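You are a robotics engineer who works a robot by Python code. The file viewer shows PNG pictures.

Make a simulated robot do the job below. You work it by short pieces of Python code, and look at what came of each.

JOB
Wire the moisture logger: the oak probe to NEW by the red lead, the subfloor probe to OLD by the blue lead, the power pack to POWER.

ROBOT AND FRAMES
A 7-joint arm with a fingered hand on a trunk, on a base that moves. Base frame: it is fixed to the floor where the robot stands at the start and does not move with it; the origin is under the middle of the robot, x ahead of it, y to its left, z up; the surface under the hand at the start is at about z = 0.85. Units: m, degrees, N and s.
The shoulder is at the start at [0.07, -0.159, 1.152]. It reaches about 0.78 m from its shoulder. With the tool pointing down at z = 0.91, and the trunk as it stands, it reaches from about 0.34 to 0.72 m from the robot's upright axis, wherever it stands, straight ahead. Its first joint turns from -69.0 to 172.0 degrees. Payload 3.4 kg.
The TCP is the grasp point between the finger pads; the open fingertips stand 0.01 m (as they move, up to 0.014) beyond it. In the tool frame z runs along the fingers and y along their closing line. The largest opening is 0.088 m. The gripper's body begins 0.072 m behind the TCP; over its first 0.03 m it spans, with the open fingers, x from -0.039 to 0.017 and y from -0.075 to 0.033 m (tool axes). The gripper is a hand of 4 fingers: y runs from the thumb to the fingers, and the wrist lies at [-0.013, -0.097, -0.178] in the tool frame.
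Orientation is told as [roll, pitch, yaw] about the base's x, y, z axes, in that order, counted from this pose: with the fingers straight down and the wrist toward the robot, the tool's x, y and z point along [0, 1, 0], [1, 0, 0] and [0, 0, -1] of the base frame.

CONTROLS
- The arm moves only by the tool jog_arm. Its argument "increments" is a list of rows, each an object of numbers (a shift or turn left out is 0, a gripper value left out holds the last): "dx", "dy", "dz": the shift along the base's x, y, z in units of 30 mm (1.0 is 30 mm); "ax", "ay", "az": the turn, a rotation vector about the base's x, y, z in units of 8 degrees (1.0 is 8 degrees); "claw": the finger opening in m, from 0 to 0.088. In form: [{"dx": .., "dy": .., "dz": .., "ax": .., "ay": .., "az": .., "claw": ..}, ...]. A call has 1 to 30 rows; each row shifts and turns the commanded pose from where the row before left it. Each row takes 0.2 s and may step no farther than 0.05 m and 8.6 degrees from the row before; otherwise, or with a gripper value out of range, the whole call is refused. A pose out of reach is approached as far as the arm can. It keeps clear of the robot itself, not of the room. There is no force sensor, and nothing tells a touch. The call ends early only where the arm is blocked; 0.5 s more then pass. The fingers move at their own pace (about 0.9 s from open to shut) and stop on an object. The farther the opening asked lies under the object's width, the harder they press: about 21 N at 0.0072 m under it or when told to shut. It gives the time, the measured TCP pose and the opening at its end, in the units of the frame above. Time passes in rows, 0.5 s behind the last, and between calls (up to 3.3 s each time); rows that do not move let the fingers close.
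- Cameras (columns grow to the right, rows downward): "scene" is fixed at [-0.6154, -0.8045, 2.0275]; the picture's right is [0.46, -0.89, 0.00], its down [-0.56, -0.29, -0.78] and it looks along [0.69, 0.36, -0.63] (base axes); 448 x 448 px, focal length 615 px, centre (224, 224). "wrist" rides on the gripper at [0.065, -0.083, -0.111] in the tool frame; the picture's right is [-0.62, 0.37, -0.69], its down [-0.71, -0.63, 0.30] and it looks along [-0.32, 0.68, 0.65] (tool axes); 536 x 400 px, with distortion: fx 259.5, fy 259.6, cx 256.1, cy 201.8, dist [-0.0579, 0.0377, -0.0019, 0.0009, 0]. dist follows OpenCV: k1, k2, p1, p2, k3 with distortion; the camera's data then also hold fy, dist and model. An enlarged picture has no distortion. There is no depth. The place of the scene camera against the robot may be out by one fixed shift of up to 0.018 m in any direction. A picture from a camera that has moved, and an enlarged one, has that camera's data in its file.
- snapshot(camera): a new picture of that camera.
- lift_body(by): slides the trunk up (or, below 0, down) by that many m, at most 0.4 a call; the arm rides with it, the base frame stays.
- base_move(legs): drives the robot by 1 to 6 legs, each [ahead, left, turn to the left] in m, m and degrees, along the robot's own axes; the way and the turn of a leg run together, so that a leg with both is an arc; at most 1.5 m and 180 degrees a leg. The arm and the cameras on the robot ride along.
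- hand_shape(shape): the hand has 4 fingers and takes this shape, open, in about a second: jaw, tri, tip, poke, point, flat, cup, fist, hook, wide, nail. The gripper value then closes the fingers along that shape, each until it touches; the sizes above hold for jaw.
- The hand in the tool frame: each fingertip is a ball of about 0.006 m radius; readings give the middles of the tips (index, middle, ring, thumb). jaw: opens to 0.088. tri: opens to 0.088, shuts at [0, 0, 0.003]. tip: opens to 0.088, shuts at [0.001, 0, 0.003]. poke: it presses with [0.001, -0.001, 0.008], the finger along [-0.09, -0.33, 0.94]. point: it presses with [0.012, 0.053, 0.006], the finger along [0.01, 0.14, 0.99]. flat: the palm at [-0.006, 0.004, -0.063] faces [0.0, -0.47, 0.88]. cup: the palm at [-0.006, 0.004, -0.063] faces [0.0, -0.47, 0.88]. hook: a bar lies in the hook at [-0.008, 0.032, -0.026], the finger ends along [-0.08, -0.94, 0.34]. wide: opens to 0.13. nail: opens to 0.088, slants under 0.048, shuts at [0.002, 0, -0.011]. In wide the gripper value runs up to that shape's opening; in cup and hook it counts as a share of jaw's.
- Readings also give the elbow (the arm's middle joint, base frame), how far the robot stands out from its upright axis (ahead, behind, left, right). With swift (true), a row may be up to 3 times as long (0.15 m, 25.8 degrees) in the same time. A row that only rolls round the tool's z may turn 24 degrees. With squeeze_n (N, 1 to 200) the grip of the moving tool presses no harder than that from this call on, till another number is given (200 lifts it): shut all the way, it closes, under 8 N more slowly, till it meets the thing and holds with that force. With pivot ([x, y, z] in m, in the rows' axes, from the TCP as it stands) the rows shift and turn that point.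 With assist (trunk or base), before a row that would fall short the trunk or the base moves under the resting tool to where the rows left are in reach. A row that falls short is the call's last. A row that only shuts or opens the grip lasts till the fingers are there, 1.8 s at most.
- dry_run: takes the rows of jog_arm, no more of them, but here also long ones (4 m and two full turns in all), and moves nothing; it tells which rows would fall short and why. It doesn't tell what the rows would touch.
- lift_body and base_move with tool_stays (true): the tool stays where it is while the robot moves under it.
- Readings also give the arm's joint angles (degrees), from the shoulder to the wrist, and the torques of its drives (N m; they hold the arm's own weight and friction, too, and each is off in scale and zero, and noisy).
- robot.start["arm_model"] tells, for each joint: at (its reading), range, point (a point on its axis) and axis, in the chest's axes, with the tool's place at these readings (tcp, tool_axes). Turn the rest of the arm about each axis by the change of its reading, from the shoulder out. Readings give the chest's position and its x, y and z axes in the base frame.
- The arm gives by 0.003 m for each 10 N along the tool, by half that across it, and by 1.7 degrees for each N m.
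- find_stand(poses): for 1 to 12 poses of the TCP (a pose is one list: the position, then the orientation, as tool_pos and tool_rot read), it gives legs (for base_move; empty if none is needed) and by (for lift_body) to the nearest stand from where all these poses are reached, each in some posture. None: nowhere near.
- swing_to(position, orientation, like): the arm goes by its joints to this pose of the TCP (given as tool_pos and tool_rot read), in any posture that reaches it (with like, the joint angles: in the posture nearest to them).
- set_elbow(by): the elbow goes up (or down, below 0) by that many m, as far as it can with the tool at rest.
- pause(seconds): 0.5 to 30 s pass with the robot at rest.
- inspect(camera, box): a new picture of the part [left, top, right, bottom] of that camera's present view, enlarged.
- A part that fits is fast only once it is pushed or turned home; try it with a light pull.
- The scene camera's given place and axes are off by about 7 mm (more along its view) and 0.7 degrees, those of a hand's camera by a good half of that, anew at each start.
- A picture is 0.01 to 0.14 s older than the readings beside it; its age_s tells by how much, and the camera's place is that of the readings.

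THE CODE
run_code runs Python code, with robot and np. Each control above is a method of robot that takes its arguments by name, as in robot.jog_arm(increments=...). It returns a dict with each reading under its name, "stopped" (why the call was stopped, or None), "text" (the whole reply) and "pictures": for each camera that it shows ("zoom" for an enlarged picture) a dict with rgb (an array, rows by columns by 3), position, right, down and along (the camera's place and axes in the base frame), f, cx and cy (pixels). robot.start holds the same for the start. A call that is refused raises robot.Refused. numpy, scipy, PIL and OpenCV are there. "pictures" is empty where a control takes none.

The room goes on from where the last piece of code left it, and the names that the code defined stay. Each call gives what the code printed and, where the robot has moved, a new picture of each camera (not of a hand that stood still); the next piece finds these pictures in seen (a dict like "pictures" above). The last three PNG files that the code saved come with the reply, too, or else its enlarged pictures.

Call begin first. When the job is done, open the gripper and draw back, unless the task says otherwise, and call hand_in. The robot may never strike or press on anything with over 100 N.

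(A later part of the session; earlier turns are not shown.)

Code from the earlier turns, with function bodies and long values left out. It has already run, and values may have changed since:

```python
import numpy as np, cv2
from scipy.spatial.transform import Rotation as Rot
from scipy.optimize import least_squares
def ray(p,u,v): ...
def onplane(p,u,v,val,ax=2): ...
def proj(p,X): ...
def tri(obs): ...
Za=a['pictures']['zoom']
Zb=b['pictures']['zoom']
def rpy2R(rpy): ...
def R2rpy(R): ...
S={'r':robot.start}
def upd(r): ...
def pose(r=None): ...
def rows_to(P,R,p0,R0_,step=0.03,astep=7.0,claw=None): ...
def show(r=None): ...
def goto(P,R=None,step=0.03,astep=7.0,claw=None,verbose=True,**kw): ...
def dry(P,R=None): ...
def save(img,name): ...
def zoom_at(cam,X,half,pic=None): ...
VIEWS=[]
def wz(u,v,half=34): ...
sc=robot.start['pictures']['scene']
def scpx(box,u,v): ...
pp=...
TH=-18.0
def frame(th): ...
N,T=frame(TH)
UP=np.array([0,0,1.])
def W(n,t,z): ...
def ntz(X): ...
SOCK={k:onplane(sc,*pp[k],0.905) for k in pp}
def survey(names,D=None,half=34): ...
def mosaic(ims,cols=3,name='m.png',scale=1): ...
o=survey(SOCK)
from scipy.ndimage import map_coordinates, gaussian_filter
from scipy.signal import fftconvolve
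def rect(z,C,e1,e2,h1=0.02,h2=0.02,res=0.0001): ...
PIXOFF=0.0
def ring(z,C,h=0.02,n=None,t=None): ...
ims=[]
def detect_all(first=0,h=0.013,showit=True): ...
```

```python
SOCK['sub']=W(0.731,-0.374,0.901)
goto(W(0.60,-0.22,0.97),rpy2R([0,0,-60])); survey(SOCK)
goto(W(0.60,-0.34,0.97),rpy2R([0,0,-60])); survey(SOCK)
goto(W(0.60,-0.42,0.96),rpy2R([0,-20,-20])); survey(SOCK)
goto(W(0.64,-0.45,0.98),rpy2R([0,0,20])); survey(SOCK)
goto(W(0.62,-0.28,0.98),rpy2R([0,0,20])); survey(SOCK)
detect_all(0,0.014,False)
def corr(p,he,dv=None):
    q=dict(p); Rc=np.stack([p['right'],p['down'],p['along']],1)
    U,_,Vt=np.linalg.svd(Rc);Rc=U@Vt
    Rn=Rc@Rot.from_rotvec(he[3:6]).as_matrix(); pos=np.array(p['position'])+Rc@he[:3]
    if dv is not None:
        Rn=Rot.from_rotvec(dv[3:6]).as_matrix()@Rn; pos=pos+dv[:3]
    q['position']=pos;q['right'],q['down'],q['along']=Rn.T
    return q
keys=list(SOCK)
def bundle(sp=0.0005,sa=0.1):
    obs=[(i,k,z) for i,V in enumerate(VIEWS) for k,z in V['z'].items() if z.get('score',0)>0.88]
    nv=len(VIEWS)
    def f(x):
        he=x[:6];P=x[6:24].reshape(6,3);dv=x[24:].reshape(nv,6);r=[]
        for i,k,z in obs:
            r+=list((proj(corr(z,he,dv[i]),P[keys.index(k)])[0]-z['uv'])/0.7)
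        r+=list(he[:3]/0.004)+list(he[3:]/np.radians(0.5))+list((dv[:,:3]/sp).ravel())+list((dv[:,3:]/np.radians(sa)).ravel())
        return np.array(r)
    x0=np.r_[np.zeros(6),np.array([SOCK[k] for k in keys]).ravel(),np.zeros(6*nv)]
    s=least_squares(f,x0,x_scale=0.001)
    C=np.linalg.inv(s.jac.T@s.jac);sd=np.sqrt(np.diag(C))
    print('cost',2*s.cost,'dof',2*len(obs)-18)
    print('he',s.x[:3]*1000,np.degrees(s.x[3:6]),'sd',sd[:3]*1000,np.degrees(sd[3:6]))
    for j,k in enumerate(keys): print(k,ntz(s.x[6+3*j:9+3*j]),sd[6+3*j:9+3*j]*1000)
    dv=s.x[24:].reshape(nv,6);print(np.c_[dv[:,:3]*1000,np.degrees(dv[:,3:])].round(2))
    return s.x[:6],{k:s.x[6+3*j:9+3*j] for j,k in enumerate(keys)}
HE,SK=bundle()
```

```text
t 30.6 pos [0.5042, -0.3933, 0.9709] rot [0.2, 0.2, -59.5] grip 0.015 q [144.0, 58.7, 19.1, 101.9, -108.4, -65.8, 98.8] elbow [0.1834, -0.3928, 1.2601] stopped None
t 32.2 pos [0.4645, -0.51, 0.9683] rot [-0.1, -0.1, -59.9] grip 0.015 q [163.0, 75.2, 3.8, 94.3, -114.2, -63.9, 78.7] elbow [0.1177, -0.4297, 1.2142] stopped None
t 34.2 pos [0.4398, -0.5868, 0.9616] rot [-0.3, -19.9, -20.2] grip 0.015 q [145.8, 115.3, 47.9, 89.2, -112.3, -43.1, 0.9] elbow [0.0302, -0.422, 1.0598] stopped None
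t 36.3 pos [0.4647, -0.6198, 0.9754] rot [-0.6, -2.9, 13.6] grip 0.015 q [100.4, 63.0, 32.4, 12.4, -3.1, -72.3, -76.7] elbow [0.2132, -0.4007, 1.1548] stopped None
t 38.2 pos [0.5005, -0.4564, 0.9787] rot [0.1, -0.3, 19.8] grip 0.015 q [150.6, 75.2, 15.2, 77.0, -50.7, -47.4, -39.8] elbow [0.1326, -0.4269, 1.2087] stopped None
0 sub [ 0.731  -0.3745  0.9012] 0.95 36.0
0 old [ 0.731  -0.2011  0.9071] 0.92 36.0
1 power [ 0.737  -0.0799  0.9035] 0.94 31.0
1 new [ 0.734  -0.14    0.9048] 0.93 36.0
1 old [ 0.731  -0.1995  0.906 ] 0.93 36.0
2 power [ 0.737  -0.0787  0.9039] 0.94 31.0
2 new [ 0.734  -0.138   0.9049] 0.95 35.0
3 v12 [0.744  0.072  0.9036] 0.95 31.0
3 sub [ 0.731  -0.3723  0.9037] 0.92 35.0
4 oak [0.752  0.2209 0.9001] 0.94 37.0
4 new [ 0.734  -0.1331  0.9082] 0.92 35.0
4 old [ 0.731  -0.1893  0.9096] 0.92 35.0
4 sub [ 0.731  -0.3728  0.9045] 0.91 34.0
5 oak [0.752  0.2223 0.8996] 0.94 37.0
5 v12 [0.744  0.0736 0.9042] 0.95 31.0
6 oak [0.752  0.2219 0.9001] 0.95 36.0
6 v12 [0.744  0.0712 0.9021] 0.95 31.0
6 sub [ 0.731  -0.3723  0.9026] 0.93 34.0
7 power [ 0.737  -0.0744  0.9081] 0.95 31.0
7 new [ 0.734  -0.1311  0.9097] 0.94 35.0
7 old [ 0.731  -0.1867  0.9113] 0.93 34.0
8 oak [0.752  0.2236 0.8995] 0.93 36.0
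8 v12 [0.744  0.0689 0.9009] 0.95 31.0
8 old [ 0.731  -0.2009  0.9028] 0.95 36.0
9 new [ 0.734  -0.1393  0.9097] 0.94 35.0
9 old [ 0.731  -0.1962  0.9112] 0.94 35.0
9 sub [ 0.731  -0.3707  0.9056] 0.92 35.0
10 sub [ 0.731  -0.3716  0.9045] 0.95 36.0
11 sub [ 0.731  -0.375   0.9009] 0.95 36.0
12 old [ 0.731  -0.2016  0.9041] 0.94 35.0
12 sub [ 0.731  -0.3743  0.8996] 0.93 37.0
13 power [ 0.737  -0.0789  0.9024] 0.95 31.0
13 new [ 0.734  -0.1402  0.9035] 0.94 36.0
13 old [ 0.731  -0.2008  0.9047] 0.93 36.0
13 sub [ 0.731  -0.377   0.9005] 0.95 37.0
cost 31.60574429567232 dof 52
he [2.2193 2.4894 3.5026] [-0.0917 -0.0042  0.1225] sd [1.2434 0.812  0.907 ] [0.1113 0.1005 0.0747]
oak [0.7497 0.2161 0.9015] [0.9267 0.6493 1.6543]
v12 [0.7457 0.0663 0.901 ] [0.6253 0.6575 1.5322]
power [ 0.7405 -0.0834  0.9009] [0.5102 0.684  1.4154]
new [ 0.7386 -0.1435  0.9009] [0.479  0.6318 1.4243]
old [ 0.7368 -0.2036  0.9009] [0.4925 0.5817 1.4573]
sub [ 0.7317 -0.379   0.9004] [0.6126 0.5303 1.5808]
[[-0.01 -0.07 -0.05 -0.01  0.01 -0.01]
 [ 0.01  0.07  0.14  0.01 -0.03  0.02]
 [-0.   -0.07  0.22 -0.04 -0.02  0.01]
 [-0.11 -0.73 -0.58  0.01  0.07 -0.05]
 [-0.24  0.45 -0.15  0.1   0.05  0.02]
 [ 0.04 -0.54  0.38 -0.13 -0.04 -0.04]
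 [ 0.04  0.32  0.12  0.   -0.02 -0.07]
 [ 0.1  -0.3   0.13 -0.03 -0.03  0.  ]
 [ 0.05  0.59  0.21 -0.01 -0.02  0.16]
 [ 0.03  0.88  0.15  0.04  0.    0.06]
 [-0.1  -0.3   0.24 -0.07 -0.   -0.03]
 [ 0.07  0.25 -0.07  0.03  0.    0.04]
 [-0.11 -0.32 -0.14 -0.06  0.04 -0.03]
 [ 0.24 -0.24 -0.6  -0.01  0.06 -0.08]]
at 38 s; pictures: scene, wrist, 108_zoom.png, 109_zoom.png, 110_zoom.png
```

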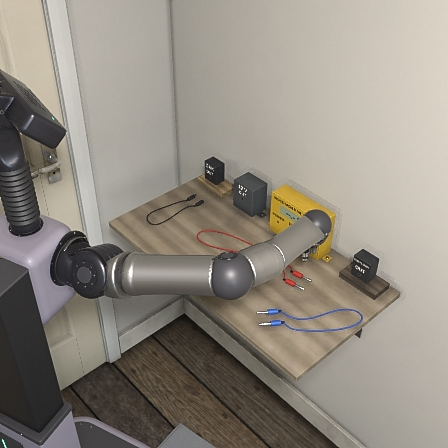

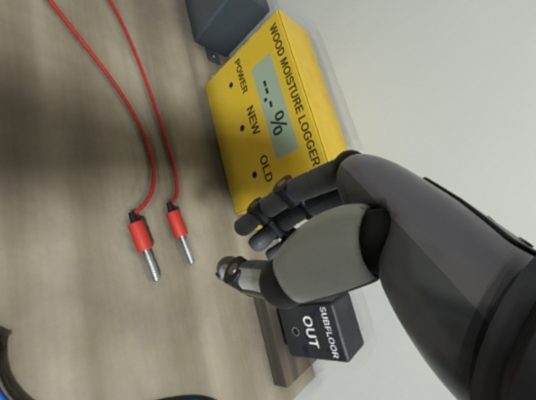

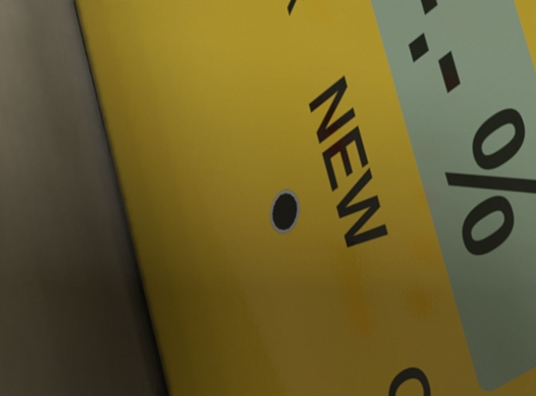

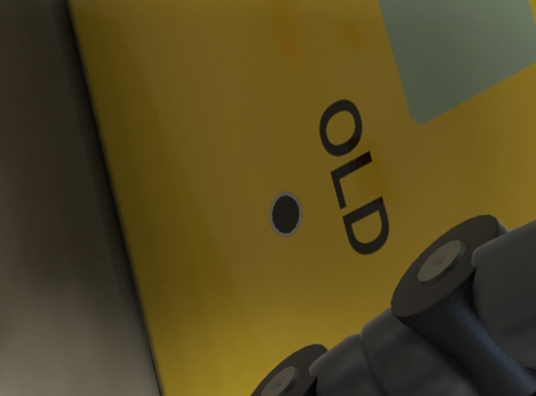

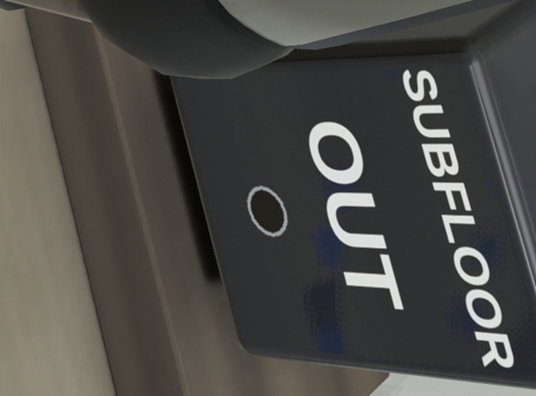

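```python
SOCK=dict(SK)
P=np.array([SOCK[k] for k in keys]); u,s_,vt=np.linalg.svd(P[:,:2]-P[:,:2].mean(0)); d=vt[0]*np.sign(vt[0][1]); TH=np.degrees(np.arctan2(-d[0],d[1])); print(TH)
N,T=frame(TH)
for k in keys: print(k,ntz(SOCK[k]))
goto(W(0.55,-0.45,1.08),rpy2R([0,0,-40]))
scz={}
for k in keys:
    z=zoom_at('scene',SOCK[k],37,sc); 
    g=onplane(sc,*pp[k],SOCK[k][2]); o,dd=ray(sc,*pp[k]); g=o+dd*((SOCK[k]-o)@N)/(dd@N)
    Pk,s,r0,im=ring(z,g,0.011); z['uv']=proj(z,Pk)[0]; z['score']=s; scz[k]=z; print(k,s,r0,ntz(Pk-SOCK[k]))
def f(x):
    r=[]
    for k,z in scz.items():
        if z['score']>0.8: r+=list((proj(corr(z,x),SOCK[k])[0]-z['uv'])/0.7)
    return np.r_[r,x[:3]/0.012,x[3:]/np.radians(0.7)]
s=least_squares(f,np.zeros(6),x_scale=0.001);HS=s.x;print(HS[:3],np.degrees(HS[3:]),s.fun.round(1))
```

```text
-19.76757617631696
oak [0.7427 0.2392 0.9015]
v12 [0.7433 0.0893 0.901 ]
power [ 0.7427 -0.0605  0.9009]
new [ 0.7426 -0.1207  0.9009]
old [ 0.7427 -0.1808  0.9009]
sub [ 0.743  -0.3563  0.9004]
t 40.6 pos [0.3693, -0.6104, 1.0832] rot [-0.2, 0.1, -40.1] grip 0.015 q [147.6, 102.2, 66.7, 83.4, -118.0, -86.2, 16.0] elbow [0.0631, -0.4404, 1.1166] stopped None
oak 0.9074143952424278 33.0 [ 0.     -0.0037  0.0182]
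v12 0.9171011162135552 28.0 [ 0.     -0.0004  0.0159]
power 0.9161261927209181 30.0 [-0.      0.0014  0.0143]
new 0.9204723822605397 34.0 [-0.      0.0024  0.0136]
old 0.13895594371682335 39.0 [ 0.     -0.0033  0.0222]
sub 0.6124601697490423 26.0 [0.     0.0051 0.0098]
[ 0.005   0.0044 -0.0082] [-0.2733 -0.1727 -0.3822] [-0.6  0.1  0.8 -0.2 -0.2 -0.1  0.   0.1  0.4  0.4 -0.7 -0.4 -0.2 -0.5]
at 41 s; pictures: scene, wrist, 116_zoom.png, 117_zoom.png, 118_zoom.png
```

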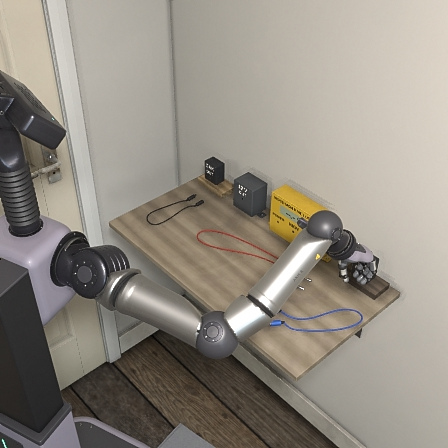

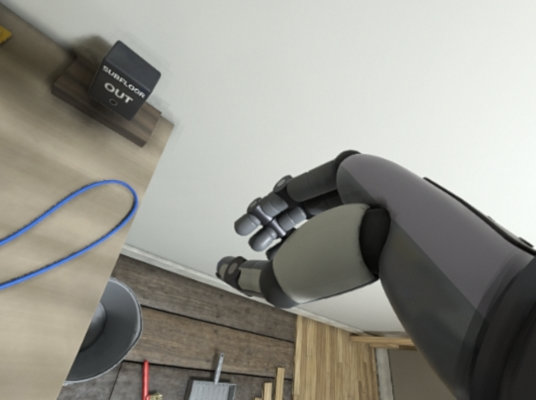

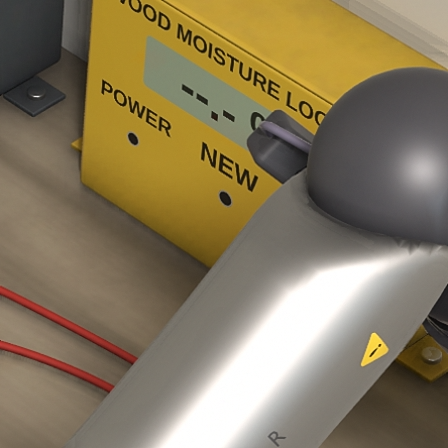

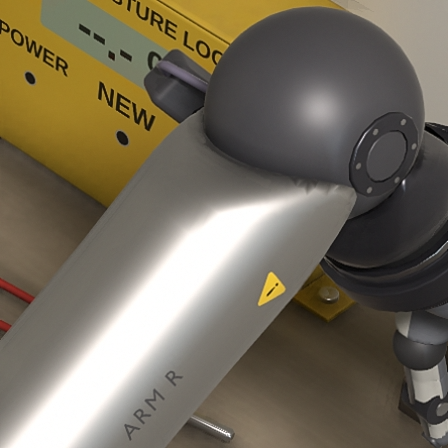

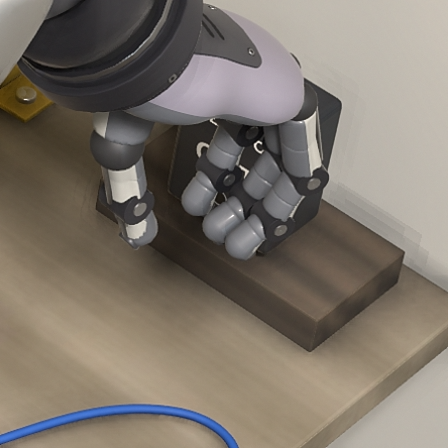

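```python
scc=corr(sc,HS)
def onN(p,u,v,n):
    o,d=ray(p,u,v); return o+d*(n-o@N)/(d@N)
b1=[190,140,290,240];b2=[255,175,345,265];b3=[320,225,410,315]
for nm,bx,uv in [('lg TL',b2,(84,90)),('lg TR',b2,(333,238)),('lg BR',b2,(308,423)),('lg BL',b2,(71,270)),('pw TL',b1,(196,177)),('pw TR',b1,(282,232)),('pw BR',b1,(275,345)),('oak TL',b1,(65,92)),('oak TR',b1,(113,121)),('oak BR',b1,(113,203)),('sub TL',b3,(169,151)),('sub TR',b3,(249,199)),('sub BR',b3,(232,293))]:
    print(nm,ntz(onN(scc,*scpx(bx,*uv),0.7428)))
for nm,bx,uv,z in [('lg back',b2,(402,195),0.98),('pw back',b1,(347,194),0.95),('sub back',b3,(295,167),0.955),('board fr',b3,(270,372),0.851),('board fl',b3,(94,254),0.851),('board br',b3,(345,312),0.851),('oakb fr',b1,(145,261),0.851),('oakb fl',b1,(33,190),0.851),('corner',b3,(400,336),0.851)]:
    print(nm,ntz(onplane(scc,*scpx(bx,*uv),z)))
print('board top',ntz(onN(scc,*scpx(b3,272,347),0.725)))
for nm,uv in dict(fl=(109,222),bl=(199,176),fr=(298,376)).items(): print(nm,ntz(onplane(scc,*uv,0.851)))
for nm,uv in dict(floorcorner=(183,315),leftwall=(122,349),doorbottom=(60,393)).items(): print(nm,ntz(onplane(scc,*uv,0.0)))
print(ntz([0,0,0]),ntz([0.07,-0.159,1.152]))
z=robot.inspect(camera='scene',box=[0,150,298,448])
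```

```text
lg TL [ 0.7428 -0.0299  0.9878]
lg TR [ 0.7428 -0.2153  0.991 ]
lg BR [ 0.7428 -0.2153  0.8562]
lg BL [ 0.7428 -0.0289  0.8533]
pw TL [0.7428 0.128  0.9522]
pw TR [0.7428 0.0451 0.9514]
pw BR [0.7428 0.0474 0.8547]
oak TL [0.7428 0.2627 0.9546]
oak TR [0.7428 0.2121 0.9555]
oak BR [0.7428 0.2127 0.8853]
sub TL [ 0.7428 -0.3298  0.9511]
sub TR [ 0.7428 -0.3812  0.9525]
sub BR [ 0.7428 -0.3829  0.8858]
lg back [ 0.8108 -0.2083  0.98  ]
pw back [0.8066 0.0478 0.95  ]
sub back [ 0.7776 -0.3838  0.955 ]
board fr [ 0.7423 -0.4146  0.851 ]
board fl [ 0.743  -0.2951  0.851 ]
board br [ 0.8084 -0.4147  0.851 ]
oakb fr [0.7444 0.1807 0.851 ]
oakb fl [0.7417 0.2999 0.851 ]
corner [ 0.8153 -0.4452  0.851 ]
board top [ 0.725  -0.4218  0.8874]
fl [0.4098 0.3227 0.851 ]
bl [0.7696 0.3241 0.851 ]
fr [ 0.4136 -0.4439  0.851 ]
floorcorner [0.8029 0.5005 0.    ]
leftwall [0.4946 0.5251 0.    ]
doorbottom [0.1908 0.5088 0.    ]
[0. 0. 0.] [ 0.1196 -0.126   1.152 ]
at 41 s; pictures: 120_zoom.png
```

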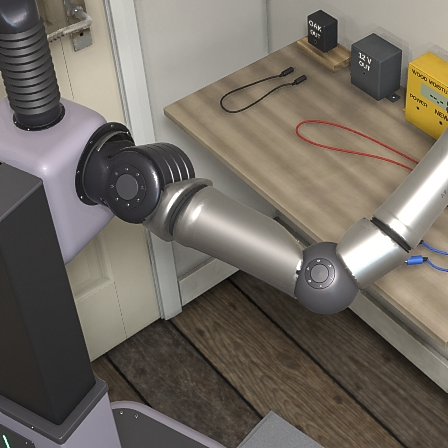

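```python
AM=robot.start['arm_model']
q0=np.array(AM['at']);PT=np.array(AM['point']);AX=np.array(AM['axis']);AX/=np.linalg.norm(AX,axis=1)[:,None]
RG=np.array(AM['range']);TCP0=np.array(AM['tcp']);TA0=np.array(AM['tool_axes']).T
def fk(q):
    R=np.eye(3);p=np.zeros(3);pts=[];axs=[]
    for i in range(7):
        pts.append(R@PT[i]+p);axs.append(R@AX[i])
        Ri=Rot.from_rotvec(AX[i]*np.radians(q[i]-q0[i])).as_matrix()
        p=p+R@(PT[i]-Ri@PT[i]);R=R@Ri
    return R@TCP0+p,R@TA0,np.array(pts),np.array(axs)
r=S['r'];ch=np.array(r['chest position']);CA=np.array(r['chest axes']).T
p,R,pts,_=fk(r['joint angles']);print(CA@p+ch,r['tool_pos'],R2rpy(CA@R),r['tool_rot'],(CA@pts.T).T+ch,r['stands out'])
def ik(P,R,q,it=60):
    q=np.array(q,float)
    for _ in range(it):
        p,Rn,pts,axs=fk(q)
        e=np.r_[P-p,0.2*Rot.from_matrix(R@Rn.T).as_rotvec()]
        if np.linalg.norm(e)<1e-4: return q,True
        J=np.vstack([np.cross(axs,p-pts).T,0.2*axs.T])
        dq=J.T@np.linalg.solve(J@J.T+1e-4*np.eye(6),e)
        dq*=min(1,0.3/np.abs(dq).max())
        q=np.clip(q+np.degrees(dq),RG[:,0],RG[:,1])
    return q,False
def Rgrip(dirdeg,tilt=12,roll=0):
    # plug axis horizontal at angle dirdeg along tool +x (tilted: wrist leans back); roll>0 brings the wrist toward upright
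    a,b=frame(dirdeg)
    Rb=np.stack([a,-b,-UP],1)
    return Rot.from_rotvec(a*np.radians(roll)).as_matrix()@Rot.from_rotvec(-b*np.radians(tilt)).as_matrix()@Rb
R=Rgrip(TH,12,20);print(ntz(R.T),ntz(R@[-0.013,-0.097,-0.178]),ntz(R@[0.061,-0.083,-0.111]))
rng=np.random.default_rng(0)
def sols(P,R,bn,bt,hd,cz=1.152,n=12):
    Cb=Rot.from_euler('z',hd,degrees=True).as_matrix();c=W(bn,bt,cz);out=[]
    for i in range(n):
        q,ok=ik(Cb.T@(P-c),Cb.T@R,np.array([130,50,30,90,-100,-70,100])+rng.normal(0,30,7))
        if ok: out.append((np.min(np.minimum(q-RG[:,0],RG[:,1]-q)),q,ntz(Cb@fk(q)[2][3]+c)))
    out.sort(key=lambda x:-x[0]);return out
for (bn,bt,hd) in [(0,0,0),(0.1,0.1,-20),(0.12,0.15,0),(0.12,0.0,0)]:
    print(bn,bt,hd)
    for k in keys:
        o=sols(SOCK[k]-N*0.016,Rgrip(TH,12,15),bn,bt,hd,n=6)
        print('  ',k,(round(o[0][0]),o[0][1].round(),o[0][2].round(2)) if o else None)
```

```text
[ 0.3697 -0.6093  1.0831] [0.3693, -0.6104, 1.0832] [ -0.3411   0.0472 -40.0212] [-0.2, 0.1, -40.1] [[ 0.0697 -0.094   1.15  ]
 [ 0.0697 -0.1606  1.15  ]
 [ 0.0602 -0.2426  1.1349]
 [ 0.0613 -0.4394  1.1153]
 [ 0.1299 -0.4952  1.1574]
 [ 0.2881 -0.5558  1.2611]
 [ 0.3133 -0.5774  1.2171]] [0.406, 0.225, 0.227, 0.662]
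[[ 0.9781 -0.0711  0.1954]
 [ 0.     -0.9397 -0.342 ]
 [ 0.2079  0.3345 -0.9192]] [-0.0497  0.0325  0.1942] [0.0366 0.0365 0.1423]
0 0 0
   oak None
   v12 None
   power (18, array([ 92.,  15.,  38.,  20., -65., -75., 120.]), array([ 0.4 , -0.08,  1.14]))
   new (31, array([ 92.,  29.,  61.,  33., -90., -76., 122.]), array([ 0.4 , -0.15,  1.15]))
   old (34, array([ 97.,  34.,  47.,  36., -79., -70., 117.]), array([ 0.4 , -0.17,  1.16]))
   sub None
0.1 0.1 -20
   oak None
   v12 (23, array([ 93.,   0.,  66.,  46., -93., -84., 142.]), array([ 0.45, -0.03,  1.16]))
   power (35, array([106.,  18.,  44.,  65., -81., -68., 137.]), array([ 0.44, -0.13,  1.21]))
   new (42, array([111.,  21.,  32.,  65., -73., -61., 130.]), array([ 0.43, -0.14,  1.23]))
   old (48, array([110.,  29.,  34.,  63., -77., -60., 124.]), array([ 0.42, -0.18,  1.22]))
   sub (25, array([ 97.,  32.,  26.,  27., -52., -57.,  85.]), array([ 0.41, -0.2 ,  1.16]))
0.12 0.15 0
   oak (19, array([113.,   2.,  25.,  64., -54., -67., 153.]), array([0.49, 0.12, 1.24]))
   v12 (17, array([  98.,   47.,   68.,   86., -104.,  -88.,  155.]), array([ 0.5 , -0.08,  1.17]))
   power (31, array([ 115.,   65.,   46.,   90., -103.,  -77.,  141.]), array([ 0.45, -0.16,  1.19]))
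   new (38, array([ 114.,   73.,   49.,   87., -107.,  -77.,  132.]), array([ 0.42, -0.19,  1.18]))
   old (44, array([ 124.,   76.,   36.,   82., -105.,  -71.,  124.]), array([ 0.41, -0.2 ,  1.18]))
   sub (40, array([117.,  71.,  21.,  42., -71., -54.,  84.]), array([ 0.42, -0.18,  1.18]))
0.12 0.0 0
   oak None
   v12 (14, array([108.,  10.,  41.,  64., -71., -75., 158.]), array([ 0.51, -0.06,  1.22]))
   power (16, array([120.,  31.,  28.,  86., -78., -65., 156.]), array([ 0.5 , -0.17,  1.25]))
   new (28, array([129.,  20.,   1.,  90., -57., -45., 144.]), array([ 0.48, -0.14,  1.3 ]))
   old (26, array([117.,  59.,  41.,  91., -99., -75., 146.]), array([ 0.46, -0.29,  1.21]))
   sub (43, array([ 118.,   79.,   44.,   78., -107.,  -72.,  119.]), array([ 0.4 , -0.36,  1.17]))
at 41 s; pictures: none, as the robot has not moved
```

```python
upd(robot.hand_shape(shape='tri'))
def wsnap():
    p=corr(robot.snapshot(camera='wrist')['pictures']['wrist'],HE); return p
def wzoom(X,half=50,pic=None):
    pic=pic or wsnap(); u,v=proj(pic,X)[0]; return corr(wz(u,v,half),HE)
def szoom(X,half=37):
    return corr(zoom_at('scene',X,half,scc),HS)
Zac,Zbc=corr(Za,HS),corr(Zb,HS)
PL={}
for n,z,pts in [('blk1',Zac,[(343,141),(333,146),(297,164)]),('blk2',Zac,[(391,170),(381,176),(346,195)]),
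 ('red1',Zbc,[(373,145),(321,121),(271,98)]),('red2',Zbc,[(331,192),(279,166),(229,145)]),
 ('blu1',Zbc,[(64,325),(128,320),(185,315)]),('blu2',Zbc,[(78,390),(144,384),(201,379)])]:
    P=np.array([onplane(z,u,v,0.858) for u,v in pts]);d=P[0]-P[2];d/=np.linalg.norm(d)
    PL[n]=(P[1],d);print(n,ntz(P[1]),np.degrees(np.arctan2(d[1],d[0])))
RV=[]
cen=(PL['red1'][0]+PL['red2'][0])/2
for off,rpy in [(W(0.0,-0.06,0.055),[0,0,-10]),(W(-0.04,0.0,0.07),[0,0,-60]),(W(0.02,-0.05,0.07),[0,0,30])]:
    goto(cen+off,rpy2R(rpy),claw=0.04)
    pic=wsnap();RV.append({k:wzoom(PL[k][0],42,pic) for k in ['red1','red2']})
mosaic([V[k]['rgb'] for k in ['red1','red2'] for V in RV])
```

```text
blk1 [0.6803 0.2418 0.858 ] -21.301872932985045
blk2 [0.6821 0.2023 0.858 ] -18.829152930160173
red1 [ 0.6613 -0.2337  0.858 ] -97.14469274899191
red2 [ 0.6234 -0.2408  0.858 ] -96.54506279456811
blu1 [ 0.4992 -0.2616  0.858 ] 124.28430355383044
blu2 [ 0.477  -0.2934  0.858 ] 124.65627208570343
t 44.0 pos [0.5019, -0.4992, 0.9105] rot [-0.2, -0.2, -10.0] grip 0.039 q [129.4, 82.5, 33.9, 79.9, -86.2, -37.1, 6.2] elbow [0.1288, -0.4314, 1.1671] stopped None
t 46.1 pos [0.4866, -0.4274, 0.9297] rot [0.3, 0.3, -60.0] grip 0.039 q [132.2, 73.4, 32.5, 101.5, -121.1, -69.9, 94.4] elbow [0.1563, -0.4205, 1.1978] stopped None
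t 49.3 pos [0.5272, -0.4905, 0.9287] rot [0.2, -0.2, 29.9] grip 0.039 q [106.3, 66.9, 49.0, 47.8, -31.6, -57.4, -69.0] elbow [0.1986, -0.4077, 1.1714] stopped None
at 49 s; pictures: scene, wrist, m.png
```

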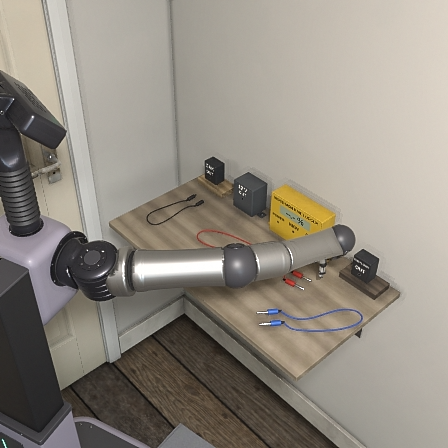

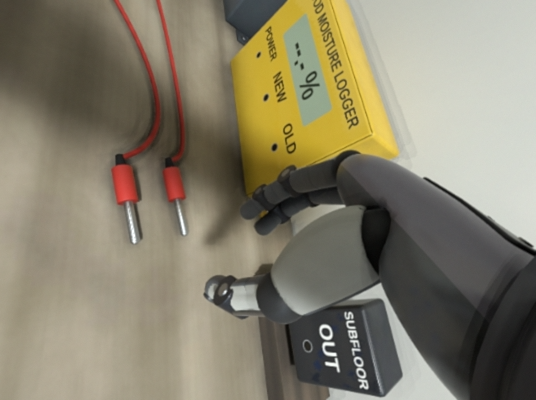

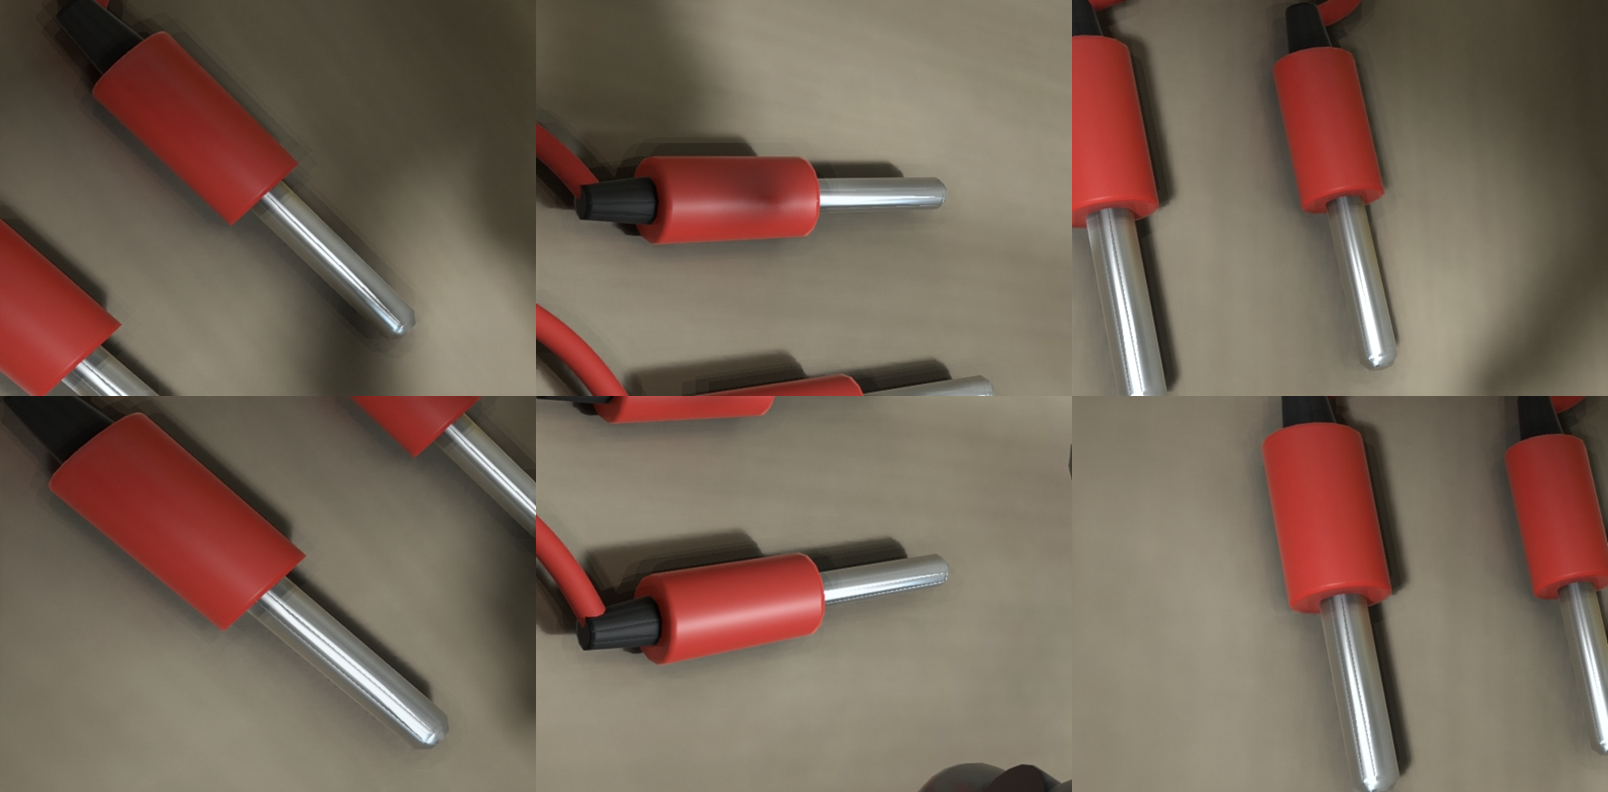

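```python
from scipy.spatial import ConvexHull
def basis(d):
    d=d/np.linalg.norm(d); e1=np.cross([0.013,0.021,1.],d); e1/=np.linalg.norm(e1); return d,e1,np.cross(d,e1)
def profiles(sh):
    rb,Lb,rp,Lp,ch,cb=sh
    return {'body':[(-Lb,rb-cb),(-Lb+cb,rb),(-cb,rb),(0,rb-cb)],'pin':[(0,rp),(Lp-ch,rp),(Lp,rp-ch*CHF)]}
CHF=0.8
def mpts(c,d,sh,part,idx):
    # idx: rows (i0,phi0,i1,phi1,w)
    pr=np.array(profiles(sh)[part]);d,e1,e2=basis(d)
    def pt(i,ph): i=i.astype(int); return c+pr[i,0,None]*d+pr[i,1,None]*(np.cos(ph)[:,None]*e1+np.sin(ph)[:,None]*e2)
    return pt(idx[:,0],idx[:,1])*(1-idx[:,4,None])+pt(idx[:,2],idx[:,3])*idx[:,4,None]
def silh(z,c,d,sh,part,sp=4):
    m=len(profiles(sh)[part]);ph=np.linspace(0,2*np.pi,120,endpoint=False)
    I,PH=np.repeat(np.arange(m),120),np.tile(ph,m)
    uv=proj(z,mpts(c,d,sh,part,np.c_[I,PH,I,PH,0*I]));h=ConvexHull(uv).vertices
    a=uv[h];b=uv[np.roll(h,-1)];L=np.linalg.norm(b-a,axis=1);cs=np.r_[0,np.cumsum(L)]
    s=np.arange(0,cs[-1],sp);j=np.searchsorted(cs,s,'right')-1;w=(s-cs[j])/L[j]
    h2=np.roll(h,-1);idx=np.c_[I[h[j]],PH[h[j]],I[h2[j]],PH[h2[j]],w]
    tg=(b-a)[j]/L[j,None];nr=np.c_[tg[:,1],-tg[:,0]]
    return idx,proj(z,mpts(c,d,sh,part,idx)),nr,a
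def feat(z,col):
    key='F'+col
    if key not in z:
        im=z['rgb'].astype(float)+8;s=im.sum(2)
        if col=='red': F=(im[...,0]-im[...,1])/s*4
        elif col=='blu': F=(im[...,2]-im[...,0])/s*3
        elif col=='blk': F=-np.log(s)
        else: F=np.log(s)
        z[key]=gaussian_filter(F,0.8)
    return z[key]
def inside(poly,uv,m=2):
    P=poly.astype(np.float32).reshape(-1,1,2)
    return np.array([cv2.pointPolygonTest(P,(float(u),float(v)),True)>-m for u,v in uv])
def edges(z,c,d,sh,col,k):
    out=[];B=silh(z,c,d,sh,'body');Pn=silh(z,c,d,sh,'pin',3);H,Wd=z['rgb'].shape[:2]
    for part,(idx,uv,nr,poly),other in [('body',B,Pn[3]),('pin',Pn,B[3])]:
        ok=~inside(other,uv,3)&(uv[:,0]>k+2)&(uv[:,0]<Wd-k-3)&(uv[:,1]>k+2)&(uv[:,1]<H-k-3)
        for mk in z.get('mask',[]): ok&=~inside(np.array(mk),uv,0)
        idx,uv,nr=idx[ok],uv[ok],nr[ok]
        if not len(uv): continue
        s=np.arange(-k,k+0.01,0.25);Q=uv[:,None]+s[None,:,None]*nr[:,None]
        F=feat(z,col if part=='body' else 'lum');v=map_coordinates(F,[Q[...,1]-PIXOFF,Q[...,0]-PIXOFF],order=1);g=-np.gradient(v,axis=1)*4
        if part=='pin': g=np.abs(g)
        g=g*np.exp(-(s/k)**2/2*1.5)
        j=g.argmax(1);gm=g.max(1);good=(gm>(0.04 if part=='body' else 0.025))&(j>0)&(j<len(s)-1)
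        out.append((part,idx[good],Q[np.arange(len(j)),j][good],nr[good]))
    return out
def fitplug(zs,c,d,sh,col,free=(),ks=(14,8,5,3,3),zfix=None,level=False,pinw=0.5,prior=None,verbose=True):
    c=np.array(c,float);d=np.array(d,float);sh=np.array(sh,float);free=list(free)
    for it,k in enumerate(ks):
        E=[(z,edges(z,c,d,sh,col,k)) for z in zs];d0,e1,e2=basis(d)
        def un(x):
            s2=sh.copy();s2[free]+=x[5:];dd=d0+x[3]*e1*30+x[4]*e2*30;return c+x[:3],dd/np.linalg.norm(dd),s2
        def f(x):
            c2,d2,s2=un(x);r=[]
            for z,es in E:
                for part,idx,q,nr in es:
                    if len(idx): r.append(((proj(z,mpts(c2,d2,s2,part,idx))-q)*nr).sum(1)*(1 if part=='body' else (pinw if k<=5 else 0.1)))
            r=np.concatenate(r); r=np.sign(r)*np.sqrt(2*(k/5)**2*np.log1p((r/(k/5))**2/2))
            ex=list(x[:3]/0.002)+list(x[3:]/0.001)
            if zfix is not None: ex.append((c2[2]-zfix)/0.00002)
            if level: ex.append(d2[2]/0.001)
            if prior is not None: ex+=list(prior(c2,d2))
            return np.r_[r,ex]
        s=least_squares(f,np.zeros(5+len(free)),x_scale=1e-3);c,d,sh=un(s.x)
    if verbose: print('rms',np.sqrt(np.mean(s.fun**2)).round(2),'n',len(s.fun))
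    return c,d,sh
def overlay(z,c,d,sh,up=1):
    im=cv2.resize(z['rgb'],None,fx=up,fy=up,interpolation=cv2.INTER_CUBIC) if up!=1 else z['rgb'].copy()
    for part in ['body','pin']:
        for u,v in silh(z,c,d,sh,part,5)[1]:
            cv2.circle(im,(int(round(((u-PIXOFF+0.5)*up-0.5)*16)),int(round(((v-PIXOFF+0.5)*up-0.5)*16))),10,(0,255,0),-1,cv2.LINE_AA,4)
    return im
SHJ=np.array([0.0072,0.026,0.0032,0.03,0.0025,0.0005])
ims=[]
for k in ['red1','red2']:
    zs=[V[k] for V in RV]
    c,d,sh=fitplug(zs,*PL[k],SHJ,'red',free=[0,1,2,3],ks=(30,20,14,8,5,3,3));PL[k]=(c,d)
    print(k,ntz(c),np.degrees(np.arctan2(d[1],d[0])),np.degrees(np.arcsin(d[2])),sh*1000)
    ims+=[overlay(z,c,d,sh) for z in zs]
mosaic(ims)
```

```text
rms 0.49 n 659
red1 [ 0.6613 -0.2327  0.8575] -99.89963526476694 1.6181503214533977 [ 6.9083 25.8888  0.8177 28.9138  2.5     0.5   ]
rms 0.61 n 726
red2 [ 0.6239 -0.2403  0.8567] -98.35644630139275 2.546126444304067 [ 7.0802 25.8617  2.5119 29.8183  2.5     0.5   ]
at 49 s; pictures: m.png
```

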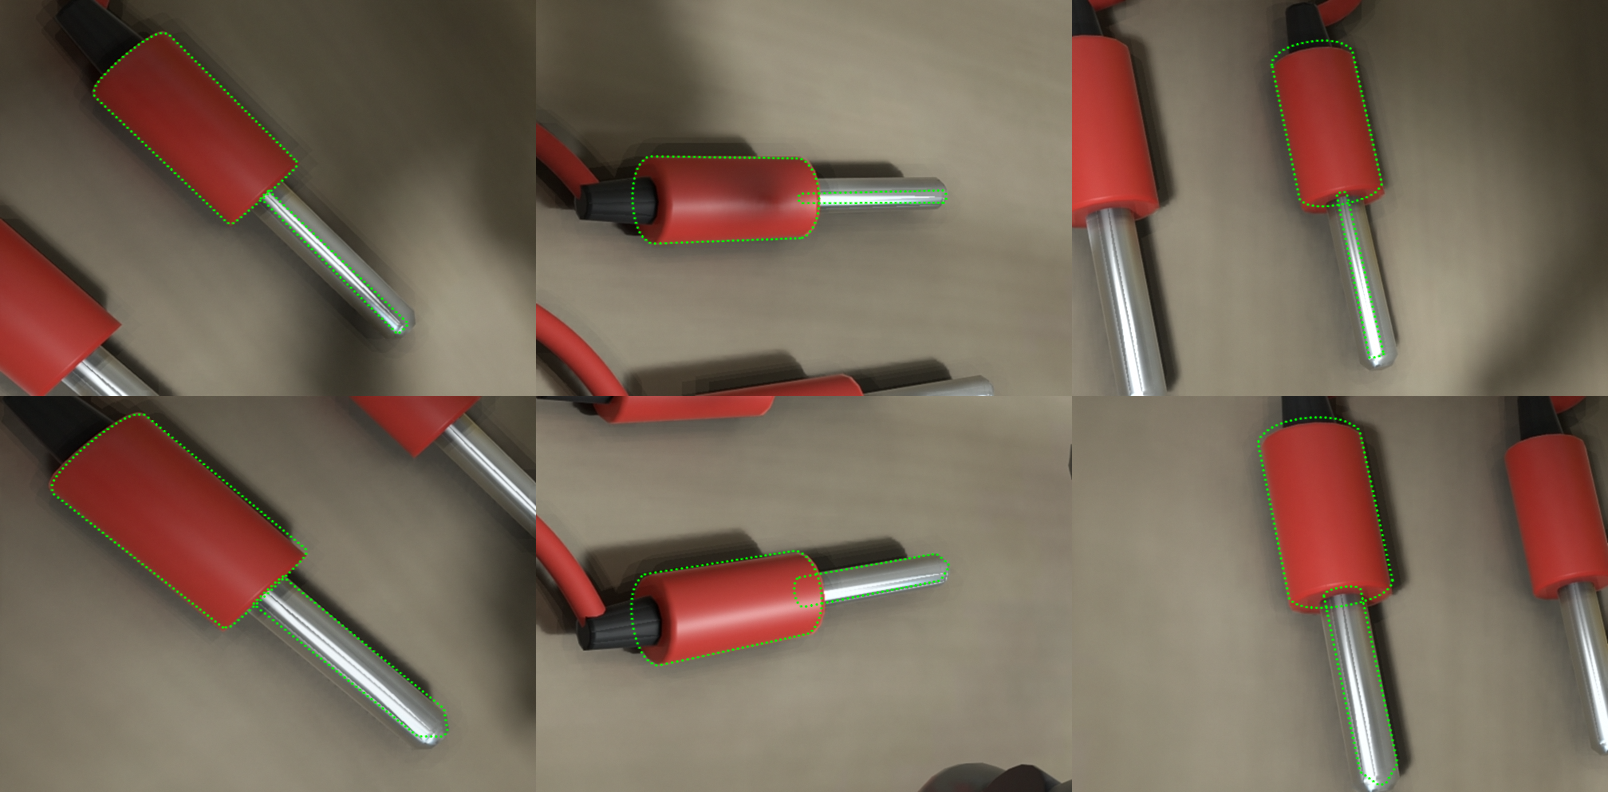

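```python
SHJ=np.array([0.007,0.026,0.003175,0.03,0.0025,0.0005])
goto(W(0.50,-0.25,1.08),rpy2R([0,0,-10]))
print(dry(W(0.36,-0.05,1.05),rpy2R([0,40,0])))
r=goto(W(0.36,-0.05,1.05),rpy2R([0,40,0]))
print(r['stands out'])
z=robot.inspect(camera='scene',box=[0,248,260,448])
```

```text
t 51.9 pos [0.3826, -0.4041, 1.0783] rot [-0.4, 0.0, -10.1] grip 0.039 q [144.1, 107.9, 67.9, 119.5, -103.5, -89.5, 20.7] elbow [0.0433, -0.4331, 1.0947] stopped None
every row is in reach
fingertips at the last pose, as now bent (base frame): [[0.341, -0.162, 1.032], [0.342, -0.177, 1.032], [0.35, -0.19, 1.091], [0.301, -0.169, 1.067]]
t 54.3 pos [0.3228, -0.1672, 1.0519] rot [0.2, 39.9, 0.0] grip 0.039 q [135.5, 66.1, 60.3, 126.5, -66.3, -91.8, 55.9] elbow [0.1748, -0.405, 1.2378] stopped None
[0.413, 0.225, 0.227, 0.477]
at 54 s; pictures: scene, wrist, 138_zoom.png
```

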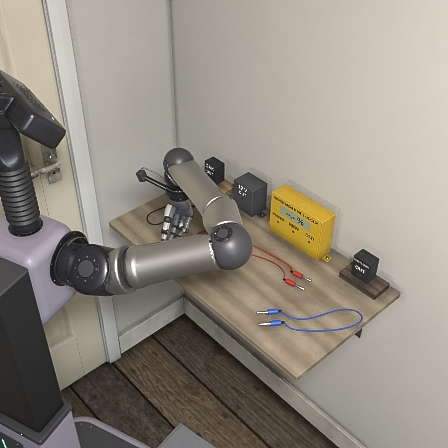

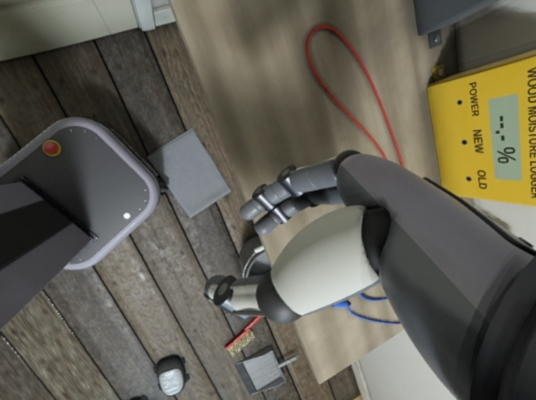

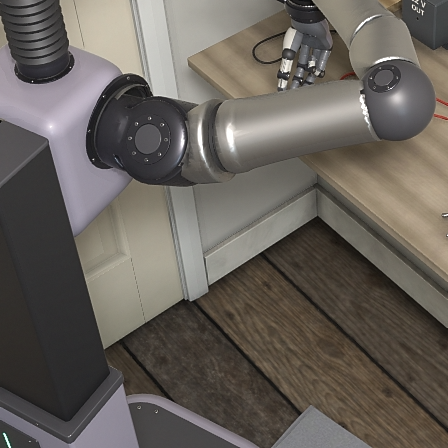

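```python
wp=corr(seen['wrist'],HE)
zf=corr(robot.inspect(camera='wrist',box=[0,60,268,280])['pictures']['zoom'],HE)
zs_=corr(robot.inspect(camera='scene',box=[130,368,230,448])['pictures']['zoom'],HS)
for nm,uv in dict(p1=(192,129),p2=(231,191),p3=(191,217),p4=(150,155)).items(): print(nm,[ntz(onplane(wp,*uv,h)) for h in (0,0.03)])
for nm,uv in dict(b1=(75,117),b2=(100,124),b3=(158,183),b4=(158,205),b5=(95,265),b6=(0,167)).items(): print(nm,[ (onplane(wp,*uv,h)[:2],ntz(onplane(wp,*uv,h))[:2]) for h in (0.15,0.25)])
for nm,uv in dict(door=(50,50),frame=(148,30),frame2=(172,22),bucket=(242,262)).items(): print(nm,ntz(onplane(wp,*uv,0)))
print(tri([(wp,192,129),(scc,181,424)]))
```

```text
p1 [array([0.4534, 0.0888, 0.    ]), array([0.4507, 0.0869, 0.03  ])]
p2 [array([ 0.5104, -0.2309,  0.    ]), array([ 0.5063, -0.2248,  0.03  ])]
p3 [array([ 0.2943, -0.2681,  0.    ]), array([ 0.2956, -0.261 ,  0.03  ])]
p4 [array([0.2471, 0.0498, 0.    ]), array([0.2496, 0.0488, 0.03  ])]
b1 [(array([0.1675, 0.2022]), array([0.0892, 0.247 ])), (array([0.183 , 0.1725]), array([0.1139, 0.2242]))]
b2 [(array([0.21  , 0.1382]), array([0.1509, 0.2011])), (array([0.2215, 0.1146]), array([0.1697, 0.1827]))]
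b3 [(array([ 0.2077, -0.1389]), array([ 0.2424, -0.0605])), (array([ 0.2194, -0.1358]), array([ 0.2524, -0.0536]))]
b4 [(array([ 0.1484, -0.1993]), array([ 0.2071, -0.1374])), (array([ 0.1658, -0.1904]), array([ 0.2204, -0.1231]))]
b5 [(array([-0.1758, -0.2063]), array([-0.0956, -0.2536])), (array([-0.1271, -0.1967]), array([-0.0531, -0.2281]))]
b6 [(array([-0.1128,  0.2253]), array([-0.1824,  0.1739])), (array([-0.0702,  0.1933]), array([-0.1315,  0.1582]))]
door [0.0861 0.515  0.    ]
frame [0.4422 0.4967 0.    ]
frame2 [0.5435 0.5015 0.    ]
bucket [ 0.4271 -0.585   0.    ]
(array([ 0.4573, -0.0698, -0.0042]), array([0.0002, 0.0002]))
at 54 s; pictures: 140_zoom.png, 141_zoom.png
```

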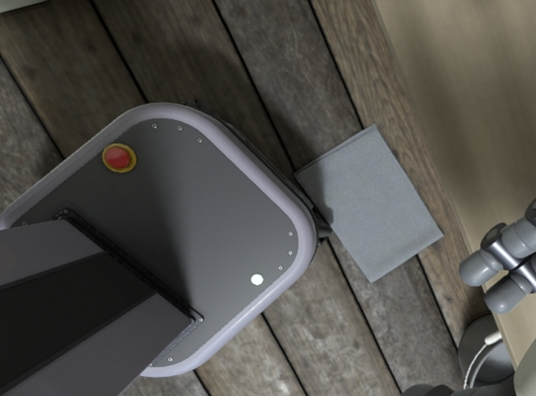

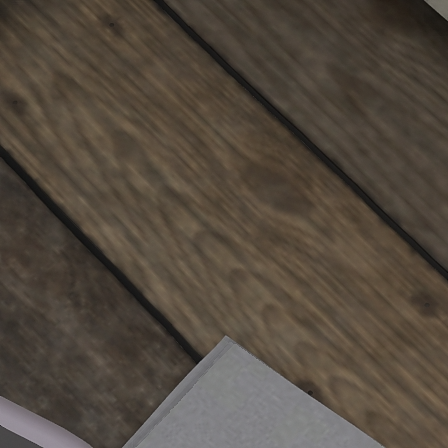

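```python
r=goto(W(0.55,-0.2,1.0),rpy2R([0,0,-10]),claw=0.024)
print(r['fingertips'])
zf=corr(robot.inspect(camera='wrist',box=[180,150,380,320])['pictures']['zoom'],HE)
def totool(z):
    p,R=pose();q=dict(z);q['position']=R.T@(z['position']-p)
    for k in ['right','down','along']: q[k]=R.T@z[k]
    return q
zt=totool(zf);print(zt['position'])
im=cv2.resize(zf['rgb'],None,fx=2,fy=2,interpolation=cv2.INTER_CUBIC)
for tp in r['fingertips']:
    u,v=proj(zt,tp)[0];rad=0.006*zt['f']/((np.array(tp)-zt['position'])@zt['along']);cv2.circle(im,(int(2*u),int(2*v)),int(2*rad),(0,255,0),1)
for y in np.arange(-0.05,0.061,0.01):
    a_,b_=proj(zt,[[0.007,y,0.01],[0.007,y,-0.05]])*2;cv2.line(im,tuple(a_.astype(int)),tuple(b_.astype(int)),(255,0,0) if abs(y)>1e-6 else (255,255,0),1)
for zz in np.arange(-0.05,0.011,0.01):
    a_,b_=proj(zt,[[0.007,-0.05,zz],[0.007,0.06,zz]])*2;cv2.line(im,tuple(a_.astype(int)),tuple(b_.astype(int)),(255,0,0) if abs(zz)>1e-6 else (255,255,0),1)
save(im,'f.png')
```

```text
t 56.7 pos [0.4512, -0.3782, 0.997] rot [-0.3, 0.2, -9.8] grip 0.0243 q [136.3, 97.5, 52.0, 114.9, -110.1, -67.5, 30.9] elbow [0.0735, -0.44, 1.1291] stopped None
[[0.007, 0.018, 0.0032], [-0.0084, 0.018, 0.0044], [-0.0213, -0.0058, -0.0468], [0.0004, -0.0177, 0.0027]]
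[ 0.0589 -0.0821 -0.1095]
at 57 s; pictures: scene, wrist, f.png
```

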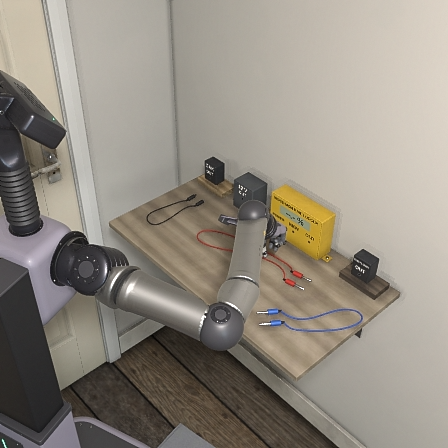

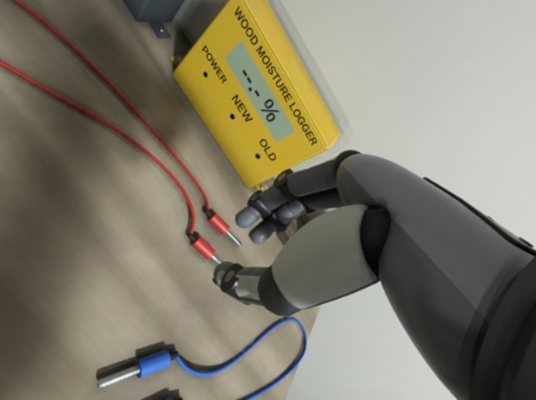

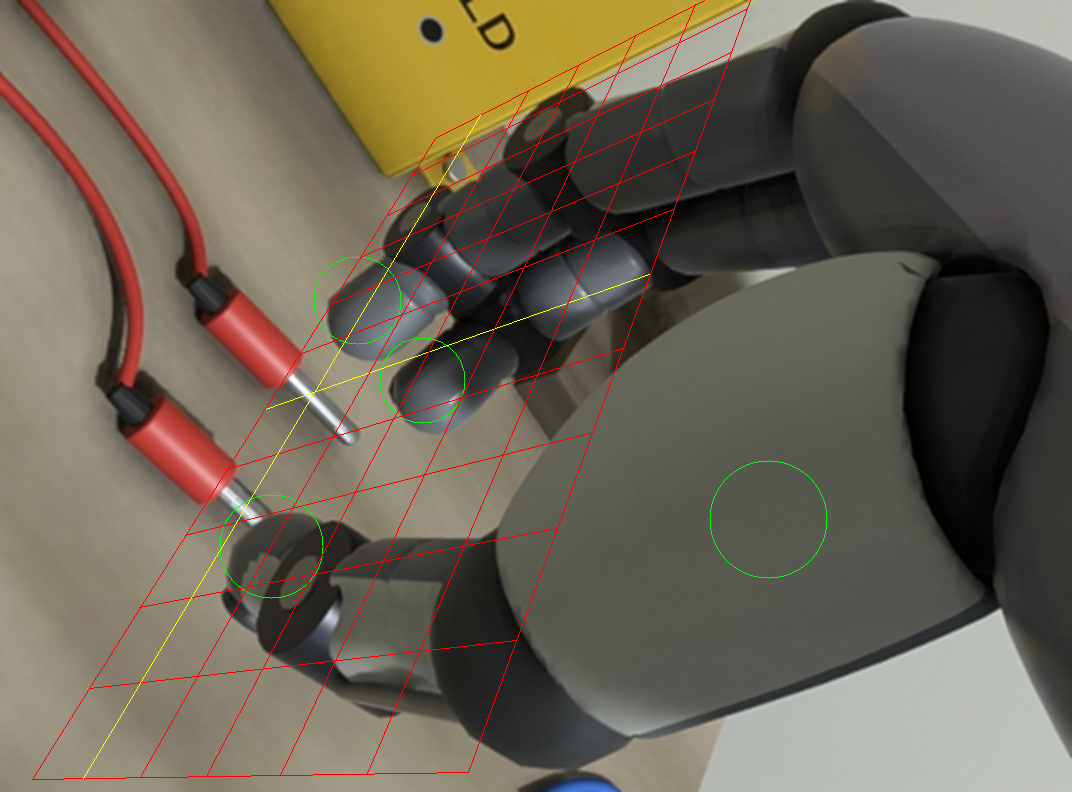

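```python
def goto(P,R=None,step=0.03,astep=7.0,claw=None,verbose=True,hold=1,**kw):
    p0,Rn=pose()
    if R is None: R=Rn
    rows=rows_to(P,R,p0,Rn,step,astep,claw)+[{'dx':0.0}]*hold
    for i in range(0,len(rows),30):
        r=upd(robot.jog_arm(increments=rows[i:i+30],**kw))
        if r['stopped']: print('STOP',r['stopped']);break
    if verbose: show2(r)
    return r
def show2(r=None):
    r=r or S['r'];print('t',r['time'],'ntz',ntz(r['tool_pos']),'rot',r['tool_rot'],'grip',r['grip_width'],'q',np.round(r['joint angles']).astype(int).tolist(),'elb',ntz(r['elbow']).round(2),r['stopped'] or '')
def rel(d,rv=(0,0,0),n=1,hold=1,claw=None,verbose=True,**kw):
    d=np.array(d,float)/n/0.03;rv=np.array(rv,float)/n/8
    row=dict(dx=float(d[0]),dy=float(d[1]),dz=float(d[2]),ax=float(rv[0]),ay=float(rv[1]),az=float(rv[2]))
    if claw is not None: row['claw']=claw
    r=upd(robot.jog_arm(increments=[dict(row) for _ in range(n)]+[{'dx':0.0}]*hold,**kw))
    if verbose: show2(r)
    return r
def ang(d): return np.degrees(np.arctan2(d[1],d[0]))
TIPOFF=np.array([-0.0024,-0.0005,-0.0007])
ZT=0.850
c,d=PL['red1'];Rg=Rgrip(ang(-d),0,0);print(R2rpy(Rg))
G=c-0.013*d-Rg@TIPOFF;G[2]=0.895
goto(G,Rg,claw=0.024);goto(G,Rg)
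for i in range(2): show2(upd(robot.pause(seconds=0.5)))
z=wzoom(c,42)
c,d,_=fitplug([z],c,d,SHJ,'red',zfix=ZT+0.007,level=True,pinw=0.05);print(ntz(c),ang(d),ntz(PL['red1'][0]));PL['red1']=(c,d)
save(overlay(z,c,d,SHJ,2),'o.png')
print(dry(W(0.50,-0.13,0.90),rpy2R([0,0,75])))
```

```text
[ 0.      0.     -9.8996]
t 59.0 ntz [ 0.6579 -0.2171  0.8983] rot [0.0, -0.1, -9.5] grip 0.0244 q [119, 72, 40, 83, -94, -34, 26] elb [ 0.3  -0.33  1.18] 
t 59.6 ntz [ 0.6587 -0.2179  0.8953] rot [0.2, 0.0, -10.3] grip 0.0244 q [118, 72, 40, 83, -94, -33, 27] elb [ 0.3  -0.34  1.18] 
t 60.1 ntz [ 0.6587 -0.2179  0.8954] rot [0.2, 0.0, -10.3] grip 0.0244 q [118, 72, 39, 83, -95, -33, 27] elb [ 0.3  -0.34  1.18] 
t 60.6 ntz [ 0.6587 -0.2179  0.8955] rot [0.2, 0.0, -10.3] grip 0.0244 q [118, 72, 39, 83, -95, -33, 27] elb [ 0.3  -0.34  1.18] 
rms 0.4 n 149
[ 0.6613 -0.2331  0.857 ] -98.41702735590276 [ 0.6613 -0.2327  0.8575]
every row is in reach
fingertips at the last pose, as now bent (base frame): [[0.426, -0.271, 0.896], [0.44, -0.275, 0.895], [0.446, -0.302, 0.946], [0.423, -0.308, 0.897]]
at 61 s; pictures: scene, wrist, o.png
```

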